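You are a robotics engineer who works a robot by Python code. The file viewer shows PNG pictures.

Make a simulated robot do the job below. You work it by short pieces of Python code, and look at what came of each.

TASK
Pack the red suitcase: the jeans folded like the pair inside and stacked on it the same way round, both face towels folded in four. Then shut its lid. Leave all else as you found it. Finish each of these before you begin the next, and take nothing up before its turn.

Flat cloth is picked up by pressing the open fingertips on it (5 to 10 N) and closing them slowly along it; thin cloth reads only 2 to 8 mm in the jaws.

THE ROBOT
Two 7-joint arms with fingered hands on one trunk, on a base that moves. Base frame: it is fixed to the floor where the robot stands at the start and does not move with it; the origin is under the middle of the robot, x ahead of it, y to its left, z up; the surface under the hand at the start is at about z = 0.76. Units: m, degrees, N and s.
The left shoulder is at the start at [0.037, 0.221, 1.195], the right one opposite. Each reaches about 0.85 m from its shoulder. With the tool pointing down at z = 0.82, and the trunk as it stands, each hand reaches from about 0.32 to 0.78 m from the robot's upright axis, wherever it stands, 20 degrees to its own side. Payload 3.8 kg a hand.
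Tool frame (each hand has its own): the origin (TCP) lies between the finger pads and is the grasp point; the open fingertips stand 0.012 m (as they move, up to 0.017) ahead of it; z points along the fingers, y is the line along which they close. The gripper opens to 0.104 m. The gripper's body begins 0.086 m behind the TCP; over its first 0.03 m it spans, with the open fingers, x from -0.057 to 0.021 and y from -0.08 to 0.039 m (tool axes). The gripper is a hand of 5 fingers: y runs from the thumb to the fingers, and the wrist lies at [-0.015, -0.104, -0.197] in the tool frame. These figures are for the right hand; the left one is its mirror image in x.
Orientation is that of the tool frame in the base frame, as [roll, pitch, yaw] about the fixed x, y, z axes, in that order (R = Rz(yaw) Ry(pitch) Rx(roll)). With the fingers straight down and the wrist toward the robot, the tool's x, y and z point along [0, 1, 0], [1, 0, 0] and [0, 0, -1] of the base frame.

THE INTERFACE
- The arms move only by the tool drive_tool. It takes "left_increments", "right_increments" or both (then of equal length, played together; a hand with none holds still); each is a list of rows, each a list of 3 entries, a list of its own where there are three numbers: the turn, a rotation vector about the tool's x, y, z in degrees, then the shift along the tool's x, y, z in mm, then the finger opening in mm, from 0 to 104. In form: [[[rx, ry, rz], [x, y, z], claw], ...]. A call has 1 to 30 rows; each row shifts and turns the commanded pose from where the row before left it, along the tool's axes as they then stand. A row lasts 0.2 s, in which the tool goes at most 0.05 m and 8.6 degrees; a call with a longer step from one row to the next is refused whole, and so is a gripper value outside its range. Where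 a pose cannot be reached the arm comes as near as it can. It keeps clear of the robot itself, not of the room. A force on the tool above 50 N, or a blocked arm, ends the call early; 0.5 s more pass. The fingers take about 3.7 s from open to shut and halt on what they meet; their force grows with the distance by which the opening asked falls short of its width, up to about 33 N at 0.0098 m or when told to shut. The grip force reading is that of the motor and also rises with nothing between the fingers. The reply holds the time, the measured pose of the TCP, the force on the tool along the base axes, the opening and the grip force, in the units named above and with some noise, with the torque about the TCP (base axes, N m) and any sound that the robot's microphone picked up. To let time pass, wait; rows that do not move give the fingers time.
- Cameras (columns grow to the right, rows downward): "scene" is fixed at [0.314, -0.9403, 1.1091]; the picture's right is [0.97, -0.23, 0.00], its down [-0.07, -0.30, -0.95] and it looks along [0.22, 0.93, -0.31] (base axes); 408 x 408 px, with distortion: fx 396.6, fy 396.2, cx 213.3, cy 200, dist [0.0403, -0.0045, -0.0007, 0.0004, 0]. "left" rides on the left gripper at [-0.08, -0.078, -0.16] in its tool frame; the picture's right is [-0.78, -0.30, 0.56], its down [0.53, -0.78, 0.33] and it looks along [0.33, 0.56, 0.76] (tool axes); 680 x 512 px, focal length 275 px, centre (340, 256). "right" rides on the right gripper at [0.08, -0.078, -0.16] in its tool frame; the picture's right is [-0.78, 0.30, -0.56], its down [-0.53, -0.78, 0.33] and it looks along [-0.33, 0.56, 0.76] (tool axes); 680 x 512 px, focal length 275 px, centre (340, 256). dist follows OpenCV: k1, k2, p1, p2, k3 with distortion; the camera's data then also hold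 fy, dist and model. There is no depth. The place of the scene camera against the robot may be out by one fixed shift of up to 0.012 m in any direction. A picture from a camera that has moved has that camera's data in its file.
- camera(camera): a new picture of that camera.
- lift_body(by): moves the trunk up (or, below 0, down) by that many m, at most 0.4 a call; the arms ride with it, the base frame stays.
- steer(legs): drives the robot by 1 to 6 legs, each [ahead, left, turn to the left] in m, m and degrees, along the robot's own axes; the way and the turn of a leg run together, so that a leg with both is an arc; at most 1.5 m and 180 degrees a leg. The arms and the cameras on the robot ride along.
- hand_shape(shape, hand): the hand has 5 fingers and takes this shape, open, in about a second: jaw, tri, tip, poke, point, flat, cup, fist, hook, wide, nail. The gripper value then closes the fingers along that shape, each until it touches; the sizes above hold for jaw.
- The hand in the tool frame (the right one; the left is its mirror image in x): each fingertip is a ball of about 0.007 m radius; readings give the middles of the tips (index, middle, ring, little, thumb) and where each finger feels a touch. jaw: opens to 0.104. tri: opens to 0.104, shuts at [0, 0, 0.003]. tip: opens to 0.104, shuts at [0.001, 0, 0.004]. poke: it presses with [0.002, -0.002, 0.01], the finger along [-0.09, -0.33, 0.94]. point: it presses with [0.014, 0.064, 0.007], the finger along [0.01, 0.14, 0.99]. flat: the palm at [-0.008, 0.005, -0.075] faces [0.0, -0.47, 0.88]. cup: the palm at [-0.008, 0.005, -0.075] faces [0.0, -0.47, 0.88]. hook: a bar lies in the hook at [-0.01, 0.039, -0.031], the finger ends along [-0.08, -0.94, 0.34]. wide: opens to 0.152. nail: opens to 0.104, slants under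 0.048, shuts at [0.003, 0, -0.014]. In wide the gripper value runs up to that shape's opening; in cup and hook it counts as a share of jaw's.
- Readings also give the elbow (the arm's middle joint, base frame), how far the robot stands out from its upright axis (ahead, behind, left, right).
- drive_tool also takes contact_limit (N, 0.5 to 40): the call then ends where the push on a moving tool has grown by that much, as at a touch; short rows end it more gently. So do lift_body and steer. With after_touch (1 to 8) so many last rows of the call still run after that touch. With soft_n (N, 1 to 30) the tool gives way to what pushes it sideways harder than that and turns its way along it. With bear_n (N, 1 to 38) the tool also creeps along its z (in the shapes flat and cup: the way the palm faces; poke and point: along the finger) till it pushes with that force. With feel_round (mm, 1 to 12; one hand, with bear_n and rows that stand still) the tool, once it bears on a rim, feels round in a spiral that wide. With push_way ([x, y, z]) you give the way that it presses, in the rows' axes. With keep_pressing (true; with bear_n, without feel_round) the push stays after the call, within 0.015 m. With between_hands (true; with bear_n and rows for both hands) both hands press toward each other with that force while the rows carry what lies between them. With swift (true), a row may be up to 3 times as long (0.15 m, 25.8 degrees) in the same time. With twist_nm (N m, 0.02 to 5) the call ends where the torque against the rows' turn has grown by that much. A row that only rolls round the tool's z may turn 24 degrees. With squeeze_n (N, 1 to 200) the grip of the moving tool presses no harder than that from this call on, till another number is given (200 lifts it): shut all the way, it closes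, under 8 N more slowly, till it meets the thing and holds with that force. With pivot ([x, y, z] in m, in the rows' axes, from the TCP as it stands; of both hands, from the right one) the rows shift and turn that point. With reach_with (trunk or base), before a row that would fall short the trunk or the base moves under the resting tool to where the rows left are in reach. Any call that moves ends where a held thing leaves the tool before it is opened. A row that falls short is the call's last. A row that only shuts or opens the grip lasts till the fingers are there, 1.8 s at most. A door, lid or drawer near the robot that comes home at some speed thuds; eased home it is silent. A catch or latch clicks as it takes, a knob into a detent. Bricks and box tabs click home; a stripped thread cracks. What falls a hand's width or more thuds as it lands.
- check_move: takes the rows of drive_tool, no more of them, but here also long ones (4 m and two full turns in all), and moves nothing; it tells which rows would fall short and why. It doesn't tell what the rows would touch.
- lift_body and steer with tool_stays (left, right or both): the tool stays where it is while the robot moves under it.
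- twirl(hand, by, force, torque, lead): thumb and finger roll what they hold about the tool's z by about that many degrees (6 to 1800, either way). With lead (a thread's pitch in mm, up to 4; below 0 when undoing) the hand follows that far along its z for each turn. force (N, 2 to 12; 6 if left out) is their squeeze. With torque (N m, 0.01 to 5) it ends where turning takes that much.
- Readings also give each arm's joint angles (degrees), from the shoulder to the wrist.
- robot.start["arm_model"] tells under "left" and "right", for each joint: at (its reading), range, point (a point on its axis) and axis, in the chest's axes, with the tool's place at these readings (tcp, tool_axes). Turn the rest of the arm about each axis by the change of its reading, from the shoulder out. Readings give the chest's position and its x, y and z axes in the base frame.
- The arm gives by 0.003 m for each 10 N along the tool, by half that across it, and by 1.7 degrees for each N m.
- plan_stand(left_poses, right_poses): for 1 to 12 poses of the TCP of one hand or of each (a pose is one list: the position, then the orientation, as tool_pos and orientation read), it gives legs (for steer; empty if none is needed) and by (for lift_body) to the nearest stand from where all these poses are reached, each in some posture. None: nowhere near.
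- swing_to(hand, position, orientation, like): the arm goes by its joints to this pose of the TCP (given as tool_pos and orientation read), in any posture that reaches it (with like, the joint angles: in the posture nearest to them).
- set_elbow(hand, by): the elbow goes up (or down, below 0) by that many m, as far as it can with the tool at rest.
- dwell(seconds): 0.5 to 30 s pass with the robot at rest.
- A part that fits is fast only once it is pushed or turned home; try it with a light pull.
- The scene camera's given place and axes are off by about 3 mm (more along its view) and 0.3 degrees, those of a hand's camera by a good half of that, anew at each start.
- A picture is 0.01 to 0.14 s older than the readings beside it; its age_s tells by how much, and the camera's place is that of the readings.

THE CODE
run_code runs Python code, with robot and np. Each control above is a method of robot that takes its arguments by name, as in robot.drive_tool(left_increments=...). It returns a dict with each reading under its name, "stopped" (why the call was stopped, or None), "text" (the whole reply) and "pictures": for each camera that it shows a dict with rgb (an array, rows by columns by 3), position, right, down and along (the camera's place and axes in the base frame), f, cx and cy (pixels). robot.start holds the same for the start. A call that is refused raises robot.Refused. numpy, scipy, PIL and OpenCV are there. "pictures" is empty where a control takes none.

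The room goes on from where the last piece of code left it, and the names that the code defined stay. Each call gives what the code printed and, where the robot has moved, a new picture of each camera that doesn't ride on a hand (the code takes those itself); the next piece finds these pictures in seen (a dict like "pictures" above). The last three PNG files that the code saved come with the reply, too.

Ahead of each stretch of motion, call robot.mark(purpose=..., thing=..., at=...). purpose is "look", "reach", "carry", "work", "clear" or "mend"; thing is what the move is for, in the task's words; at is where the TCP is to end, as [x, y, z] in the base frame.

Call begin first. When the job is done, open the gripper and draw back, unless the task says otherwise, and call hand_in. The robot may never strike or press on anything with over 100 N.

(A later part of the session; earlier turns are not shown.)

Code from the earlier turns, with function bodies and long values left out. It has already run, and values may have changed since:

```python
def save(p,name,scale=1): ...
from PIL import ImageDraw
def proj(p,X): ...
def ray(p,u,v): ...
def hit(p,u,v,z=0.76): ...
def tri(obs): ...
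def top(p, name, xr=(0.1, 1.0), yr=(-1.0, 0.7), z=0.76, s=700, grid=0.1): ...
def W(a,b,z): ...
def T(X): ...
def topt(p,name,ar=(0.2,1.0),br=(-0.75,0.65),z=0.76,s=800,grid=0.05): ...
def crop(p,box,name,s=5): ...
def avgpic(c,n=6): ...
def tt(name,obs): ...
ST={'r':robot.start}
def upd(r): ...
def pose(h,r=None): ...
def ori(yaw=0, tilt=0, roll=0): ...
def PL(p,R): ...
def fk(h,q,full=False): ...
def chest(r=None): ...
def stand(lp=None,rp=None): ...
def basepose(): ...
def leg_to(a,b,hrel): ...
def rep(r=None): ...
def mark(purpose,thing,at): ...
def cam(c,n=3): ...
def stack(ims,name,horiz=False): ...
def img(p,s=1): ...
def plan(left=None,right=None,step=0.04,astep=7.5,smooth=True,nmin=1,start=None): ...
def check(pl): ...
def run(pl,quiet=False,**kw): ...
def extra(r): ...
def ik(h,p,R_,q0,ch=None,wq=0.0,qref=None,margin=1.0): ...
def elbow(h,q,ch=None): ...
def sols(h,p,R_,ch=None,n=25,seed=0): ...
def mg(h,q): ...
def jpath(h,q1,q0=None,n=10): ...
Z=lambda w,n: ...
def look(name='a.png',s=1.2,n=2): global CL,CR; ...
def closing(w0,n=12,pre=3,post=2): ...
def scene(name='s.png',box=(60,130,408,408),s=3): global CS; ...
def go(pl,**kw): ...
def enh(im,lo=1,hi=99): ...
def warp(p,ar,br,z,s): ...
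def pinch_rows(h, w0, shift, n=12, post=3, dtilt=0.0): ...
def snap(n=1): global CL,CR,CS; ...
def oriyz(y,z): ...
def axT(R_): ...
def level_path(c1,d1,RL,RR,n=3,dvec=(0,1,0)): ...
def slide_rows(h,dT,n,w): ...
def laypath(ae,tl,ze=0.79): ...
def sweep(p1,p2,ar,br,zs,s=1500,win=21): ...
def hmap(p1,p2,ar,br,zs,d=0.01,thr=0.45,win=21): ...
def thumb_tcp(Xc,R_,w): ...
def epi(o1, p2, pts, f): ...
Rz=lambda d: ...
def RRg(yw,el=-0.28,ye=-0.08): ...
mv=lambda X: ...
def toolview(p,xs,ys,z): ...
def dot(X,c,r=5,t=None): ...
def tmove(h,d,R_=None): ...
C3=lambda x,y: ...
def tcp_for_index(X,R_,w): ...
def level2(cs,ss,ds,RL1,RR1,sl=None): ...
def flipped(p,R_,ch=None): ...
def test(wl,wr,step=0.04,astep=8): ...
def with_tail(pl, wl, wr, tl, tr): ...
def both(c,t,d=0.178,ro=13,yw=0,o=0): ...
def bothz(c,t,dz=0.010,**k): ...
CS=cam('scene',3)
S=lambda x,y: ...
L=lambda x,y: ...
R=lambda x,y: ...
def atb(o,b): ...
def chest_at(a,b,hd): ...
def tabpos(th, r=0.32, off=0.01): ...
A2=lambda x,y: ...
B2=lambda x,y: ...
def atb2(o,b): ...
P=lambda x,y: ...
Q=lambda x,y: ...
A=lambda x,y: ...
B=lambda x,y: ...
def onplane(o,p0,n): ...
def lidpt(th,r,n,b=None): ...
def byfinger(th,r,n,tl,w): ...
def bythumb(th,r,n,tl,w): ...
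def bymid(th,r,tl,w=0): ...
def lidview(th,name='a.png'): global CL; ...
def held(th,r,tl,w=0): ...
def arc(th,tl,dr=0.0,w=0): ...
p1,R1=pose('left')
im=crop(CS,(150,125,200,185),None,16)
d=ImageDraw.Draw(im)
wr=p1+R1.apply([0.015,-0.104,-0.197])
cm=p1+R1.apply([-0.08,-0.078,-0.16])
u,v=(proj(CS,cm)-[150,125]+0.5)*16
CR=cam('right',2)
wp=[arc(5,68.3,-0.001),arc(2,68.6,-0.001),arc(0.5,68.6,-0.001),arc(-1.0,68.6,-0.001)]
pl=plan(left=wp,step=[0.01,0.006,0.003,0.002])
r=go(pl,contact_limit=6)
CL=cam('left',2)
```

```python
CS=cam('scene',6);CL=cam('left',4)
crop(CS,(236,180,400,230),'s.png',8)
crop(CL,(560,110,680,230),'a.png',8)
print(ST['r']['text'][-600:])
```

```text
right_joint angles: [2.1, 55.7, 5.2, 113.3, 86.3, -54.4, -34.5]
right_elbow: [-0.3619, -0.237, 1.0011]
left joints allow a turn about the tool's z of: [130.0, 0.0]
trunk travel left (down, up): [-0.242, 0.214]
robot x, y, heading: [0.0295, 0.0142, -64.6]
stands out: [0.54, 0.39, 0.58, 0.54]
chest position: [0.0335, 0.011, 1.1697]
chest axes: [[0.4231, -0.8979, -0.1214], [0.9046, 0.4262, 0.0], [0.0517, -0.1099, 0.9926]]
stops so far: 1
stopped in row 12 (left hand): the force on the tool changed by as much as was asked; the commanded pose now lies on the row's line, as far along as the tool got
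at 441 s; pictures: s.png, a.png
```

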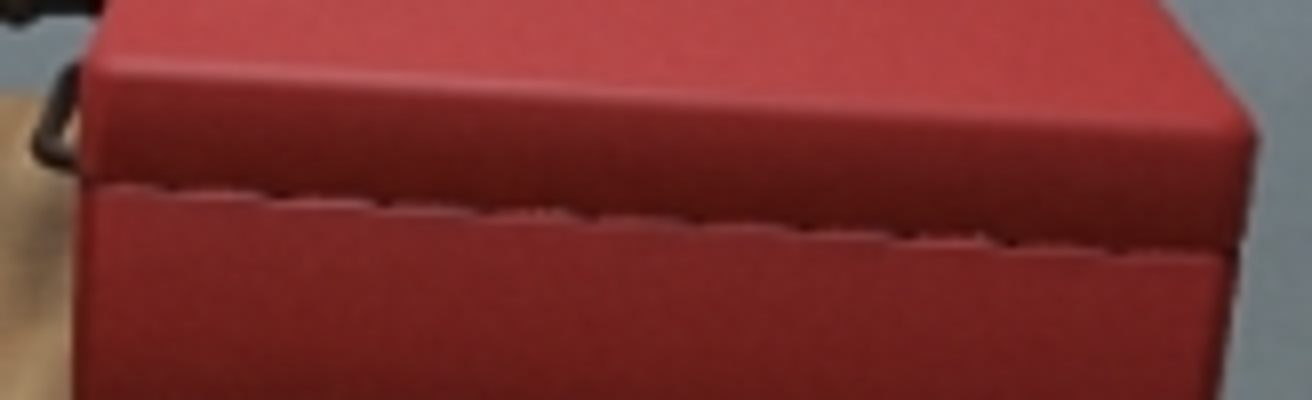

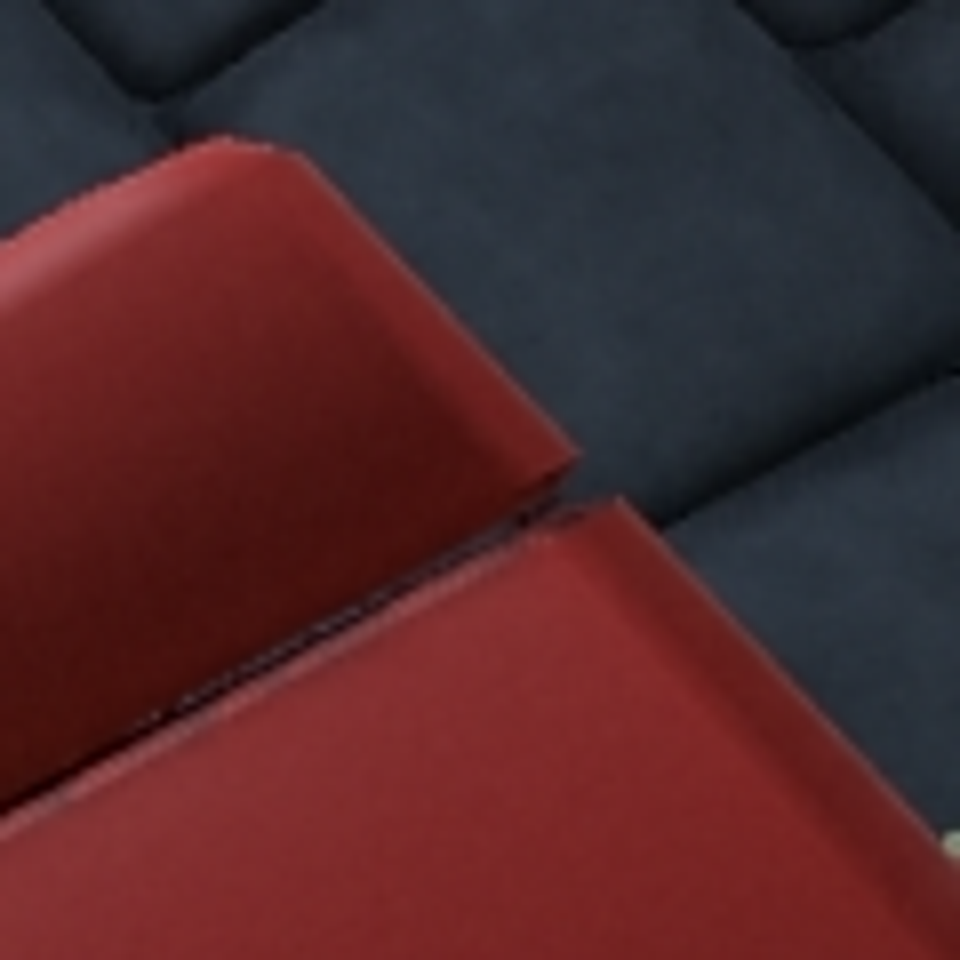

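```python
p1,R1=pose('left')
tgt=p1+[0,0,-0.008]
mark('work','suitcase lid',tgt)
pl=plan(left=[(tgt,ori(0,67.3,0),0)],step=0.002)
r=go(pl,contact_limit=16);assert r
print(r['left_fingertips'],r['left_touch'],r['left_torque'])
CS=cam('scene',4);CL=cam('left',4)
crop(CS,(236,180,400,230),'s.png',8)
crop(CL,(560,110,680,230),'a.png',8)
```

```text
t 441.9 stopped None base (array([0.021, 0.025]), np.float64(-40.1)) chest [0.024 0.023 1.17 ] pitch 6.9
  left [0.5648 0.272  0.8581] [111.5, 0.1, 65.7] F [-0.8  1.1 15.8] w 0.0083 gf 10.1 q [71.1, 92.5, -147.2, 115.6, -58.8, -113.9, 154.7] elb [0.38 0.4  1.14]
  right [ 0.212  -0.4909  0.8997] [161.9, -0.2, 70.0] F [-0.1  0.5 -0.1] w 0.0398 gf 0.0 q [2.1, 55.7, 5.2, 113.3, 86.3, -54.4, -34.5] elb [-0.23 -0.37  1.  ]
   > left_touch: [[-0.0062, 0.0111, 0.0068], [0.0127, 0.0122, 0.008], [0.0283, 0.0094, 0.0044], -, [-0.0015, 0.0016, 0.0012]]
   > left joints allow a turn about the tool's z of: [130.0, 0.0]
   > stops so far: 1
[[-0.0059, 0.0158, 0.0053], [0.0109, 0.0153, 0.0047], [0.0273, 0.0135, 0.0023], [0.0416, 0.0097, -0.0113], [-0.0016, -0.0044, 0.0009]] [[-0.0062, 0.0111, 0.0068], [0.0127, 0.0122, 0.008], [0.0283, 0.0094, 0.0044], None, [-0.0015, 0.0016, 0.0012]] [0.03, -0.28, -0.02]
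at 442 s; pictures: scene, s.png, a.png
```

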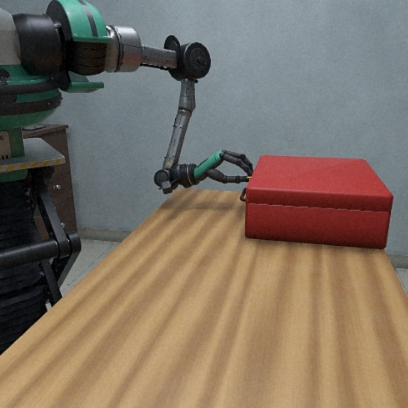

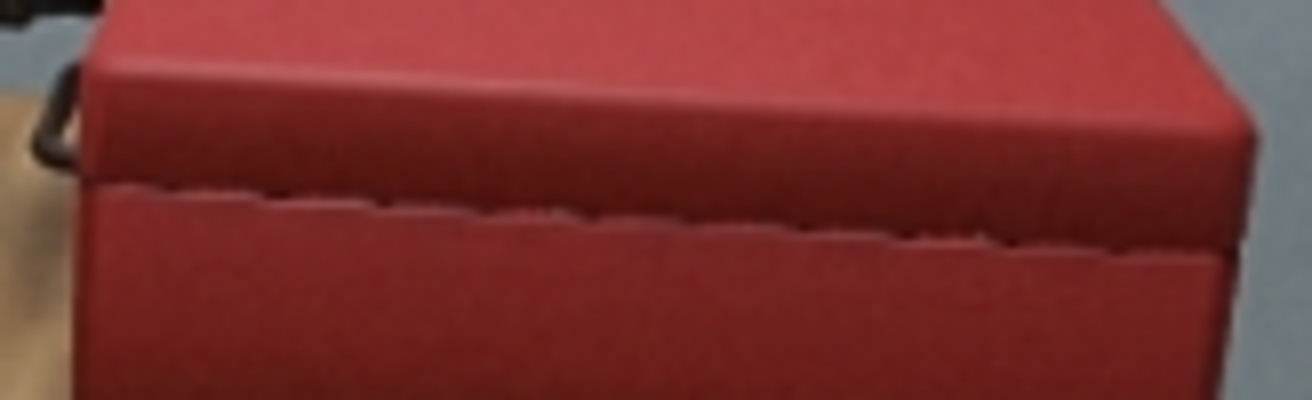

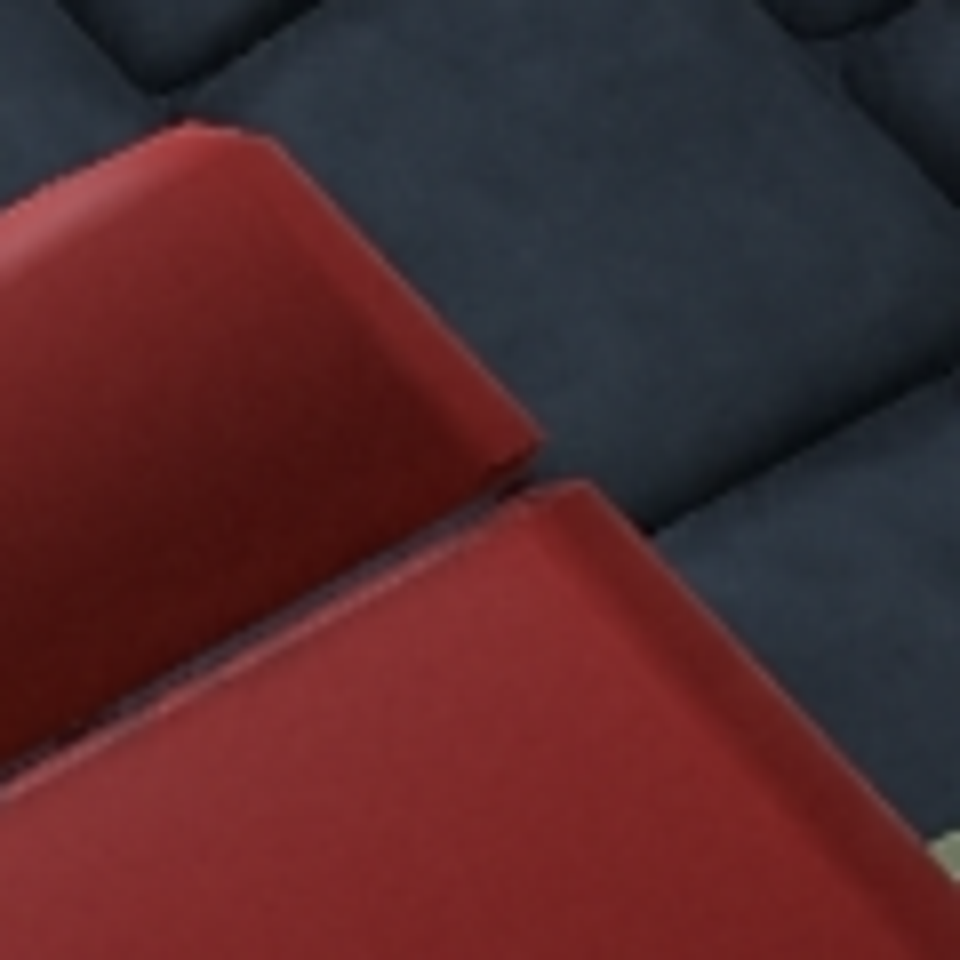

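```python
st={'left':(tgt,ori(0,67.3,0))}
t1=T(p1)
wp=[(W(t1[0]-0.001,t1[1],0.8600),ori(0,67.3,0),9),
    (W(t1[0]-0.001,t1[1],0.8600),ori(0,67.3,0),16),
    (W(t1[0]-0.007,t1[1],0.8605),ori(0,66,0),21),
    (W(t1[0]-0.028,t1[1],0.862),ori(0,62,0),30),
    (W(0.495,t1[1],0.89),ori(0,50,0),42),
    (W(0.455,t1[1],0.95),ori(0,36,0),60)]
pl=plan(left=wp,step=[0.01,0.01,0.01,0.012,0.025,0.025],start=st,smooth=False)
for x in pl['left_increments']: print(x)
print(robot.check_move(**pl)['text'])
```

```text
[[0.0, 0.0, 0.0], [0.0, 6.26, -3.7], 9.0]
[[0.0, 0.0, 0.0], [0.0, 0.0, 0.0], 16.0]
[[1.3, 0.0, 0.0], [-0.0, -1.85, -5.73], 21.0]
[[2.0, -0.0, 0.0], [-0.0, -3.59, -9.9], 25.5]
[[2.0, -0.0, -0.0], [-0.0, -3.93, -9.77], 30.0]
[[4.0, 0.0, 0.0], [-0.0, 1.46, -17.14], 34.0]
[[4.0, -0.0, 0.0], [0.0, 0.26, -17.2], 38.0]
[[4.0, -0.0, -0.0], [-0.0, -0.94, -17.17], 42.0]
[[4.667, 0.0, 0.0], [0.0, 6.75, -23.07], 48.0]
[[4.667, 0.0, 0.0], [-0.0, 4.85, -23.54], 54.0]
[[4.667, 0.0, -0.0], [0.0, 2.92, -23.86], 60.0]
left hand would fall short: row 9, 10, 11 (row 9: joint 4 at its end (1 is at the shoulder); short by 0.011 m and 2.0 degrees; the last pose is in reach with the trunk moved by 0.1 m; with reach_with the robot looks for a place from which the rows are in reach)
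left fingertips at the last pose, as now bent (base frame): [[0.538, 0.048, 0.954], [0.545, 0.063, 0.954], [0.55, 0.08, 0.956], [0.545, 0.098, 0.965], [0.524, 0.06, 0.947]]
at 442 s; pictures: scene
```

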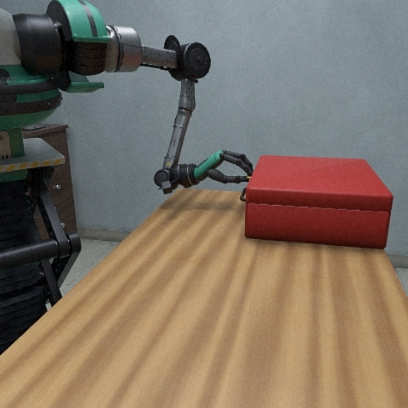

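```python
for end,tl in (((0.45,0.30,0.87),50),((0.45,0.35,0.88),50),((0.45,0.40,0.90),48),((0.44,0.38,0.88),50),((0.43,0.42,0.90),48)):
    w2=wp[:4]+[(W(*end),ori(0,tl,0),60)]
    pl=plan(left=w2,step=[0.01,0.01,0.01,0.012,0.025],start=st,smooth=False)
    print(end,robot.check_move(**pl)['text'].split('\n')[0])
```

```text
(0.45, 0.3, 0.87) every row is in reach
(0.45, 0.35, 0.88) every row is in reach
(0.45, 0.4, 0.9) every row is in reach
(0.44, 0.38, 0.88) every row is in reach
(0.43, 0.42, 0.9) left hand would fall short: row 13 (row 13: joint 3, 7 at its end (1 is at the shoulder); short by 0.013 m and 1.0 degrees; another posture of the arm reaches the last pose; with reach_with the robot looks for a place from which the rows are in reach)
at 442 s; pictures: scene
```

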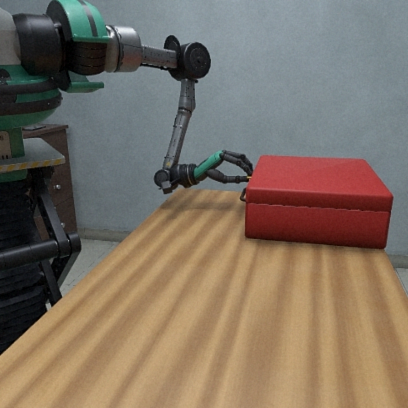

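```python
end=W(0.445,0.34,0.878)
w2=wp[:4]+[(end,ori(0,50,0),60)]
pl=plan(left=w2,step=[0.01,0.01,0.01,0.012,0.022],start=st,smooth=False)
mark('clear','suitcase lid',end)
r=go(pl);assert r
CS=cam('scene',4);CL=cam('left',4)
crop(CS,(140,120,408,280),'s.png',4)
img(CL,1.6).save('b.png')
crop(CS,(236,180,400,230),'a.png',8)
```

```text
t 445.0 stopped None base (array([0.021, 0.025]), np.float64(-40.1)) chest [0.026 0.024 1.17 ] pitch 7.0
  left [0.4445 0.3413 0.8777] [130.1, 0.3, 65.4] F [ 0.1  0.4 -0.7] w 0.0585 gf 0.1 q [42.4, 113.8, -139.5, 132.2, -72.1, -104.9, 162.7] elb [0.32 0.43 1.23]
  right [ 0.2133 -0.4905  0.9002] [162.0, -0.1, 70.0] F [-0.1  0.5 -0.1] w 0.0398 gf 0.0 q [2.1, 56.0, 5.2, 113.4, 86.5, -54.2, -34.4] elb [-0.23 -0.37  1.  ]
   > left joints allow a turn about the tool's z of: [140.0, -20.0]
   > stops so far: 1
at 445 s; pictures: scene, s.png, b.png, a.png
```

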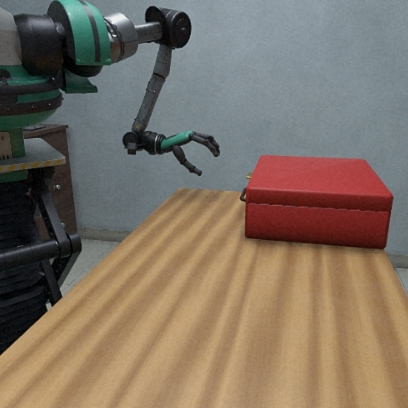

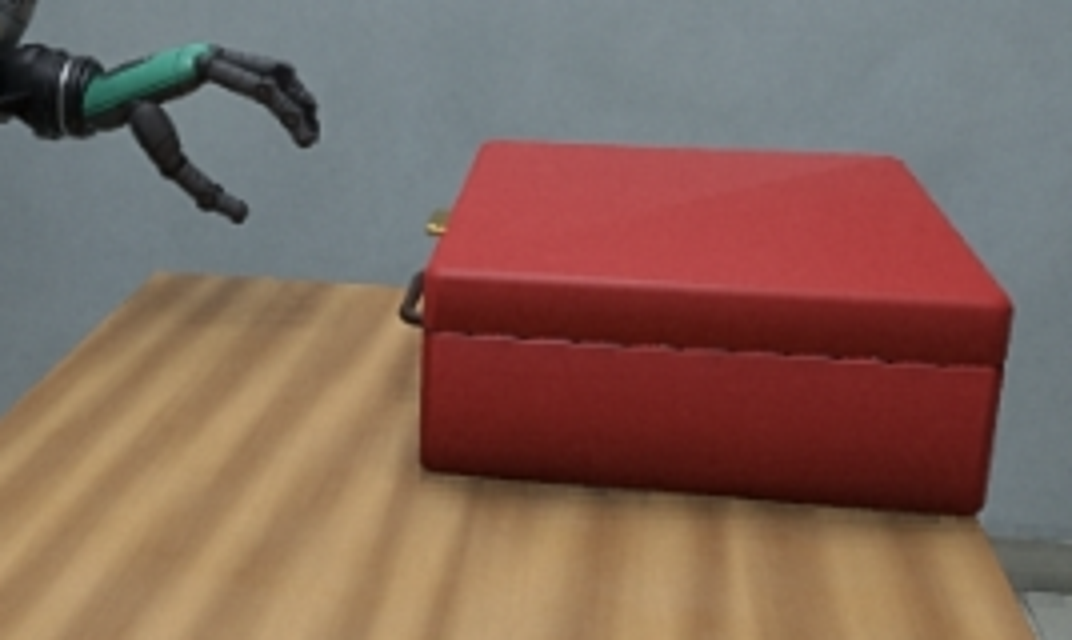

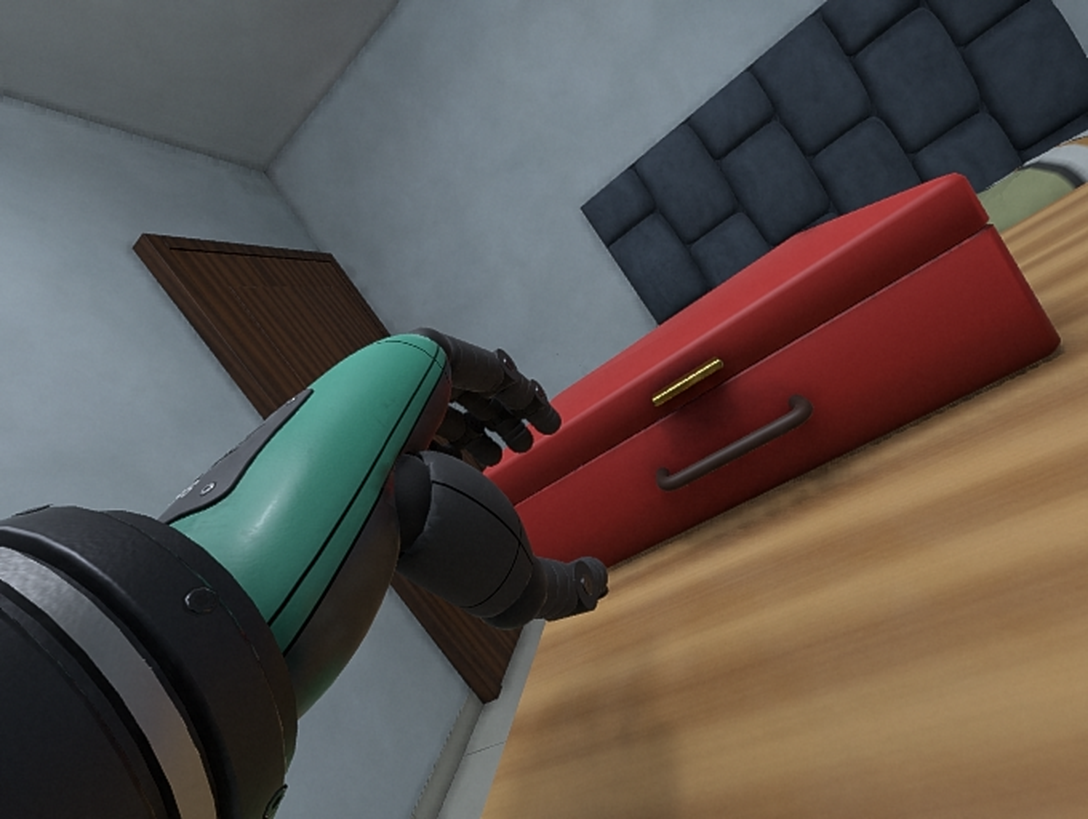

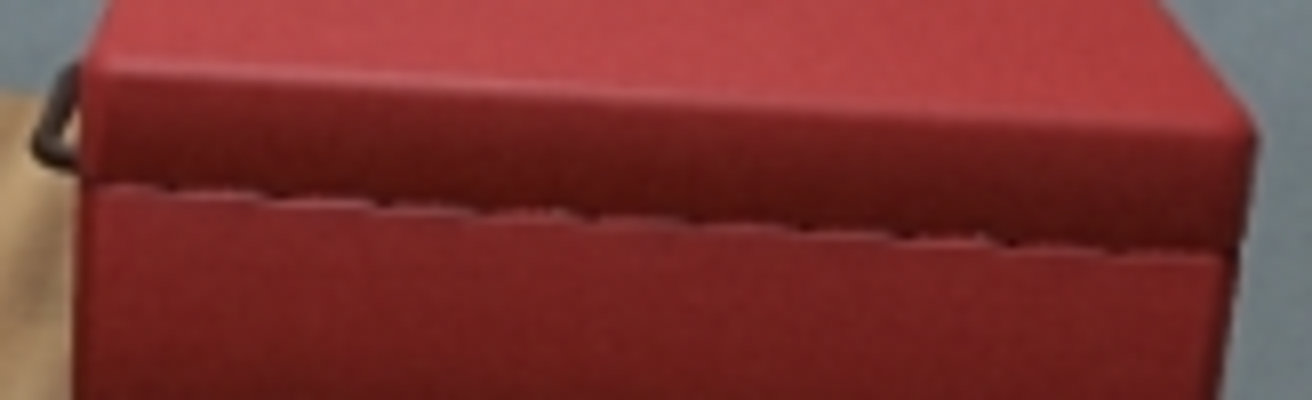

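```python
S0=robot.start['pictures']['scene']
stack([img(S0,2),img(CS,2)],'a.png',True)
stack([crop(S0,(230,170,408,260),None,6),crop(CS,(230,170,408,260),None,6)],'b.png',False)
```

```text
at 445 s; pictures: a.png, b.png
```

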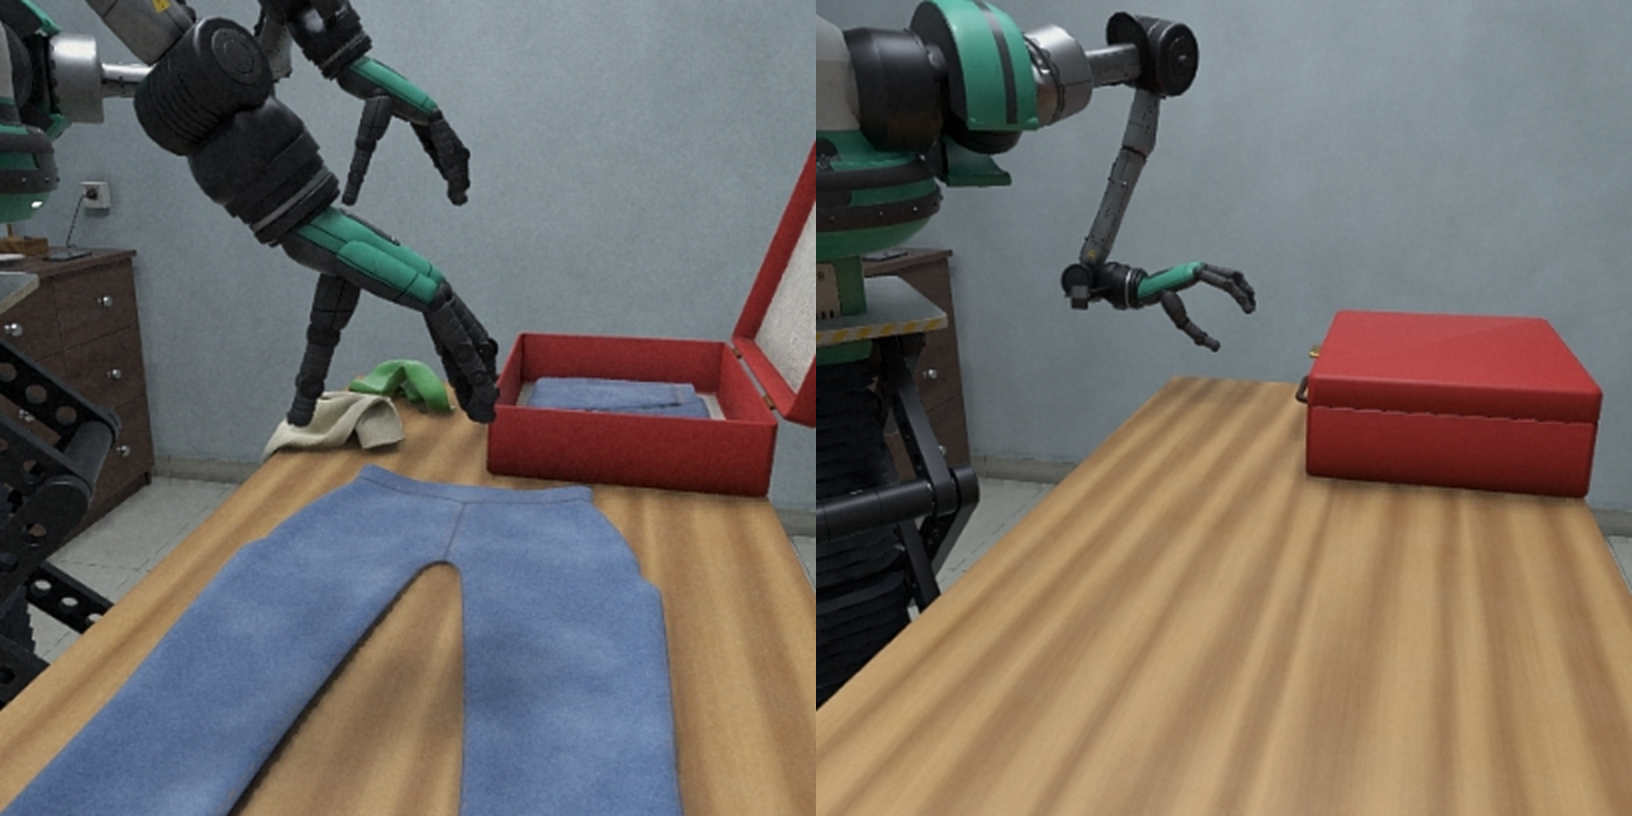

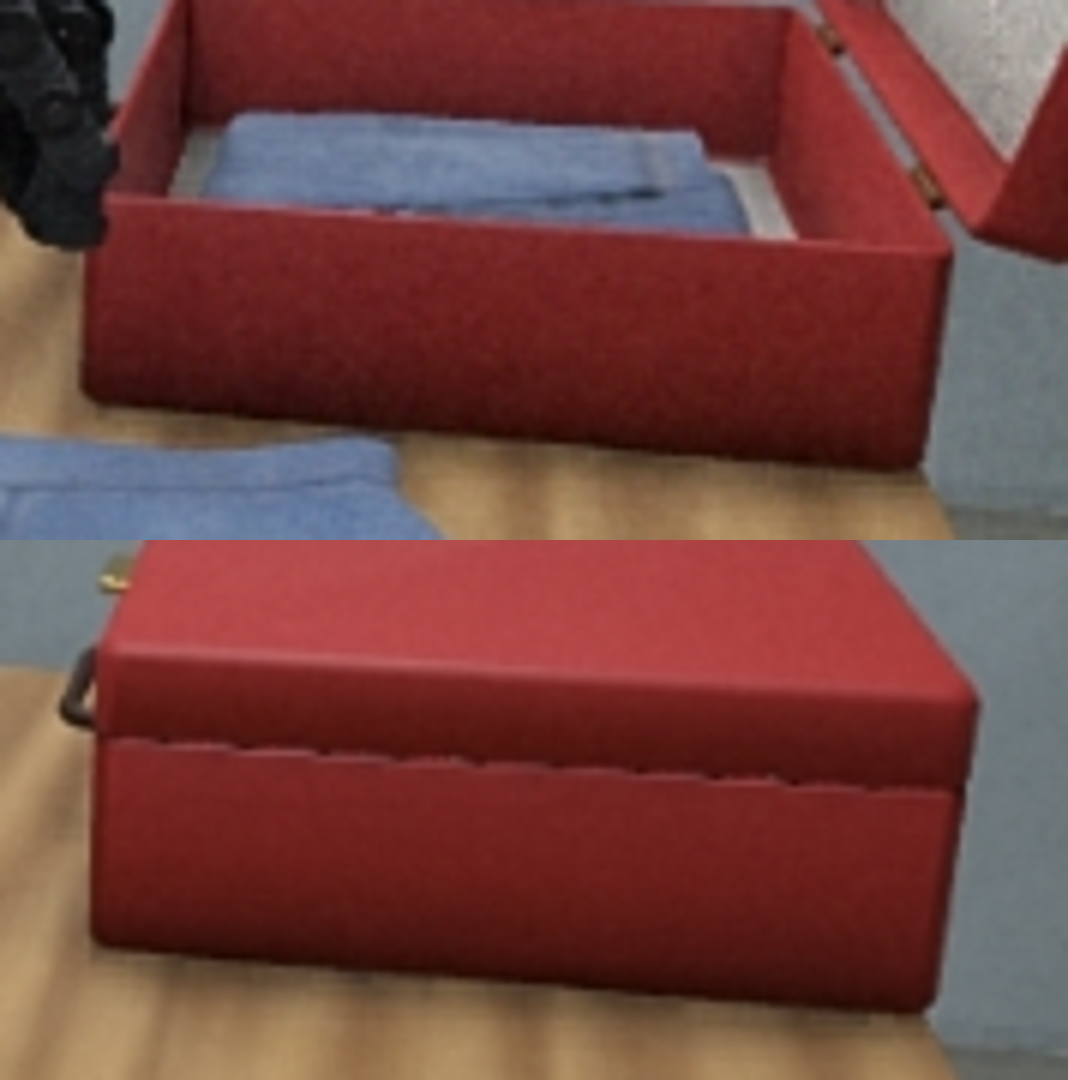

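Request:
hand_in()

```text
Handed in.
```

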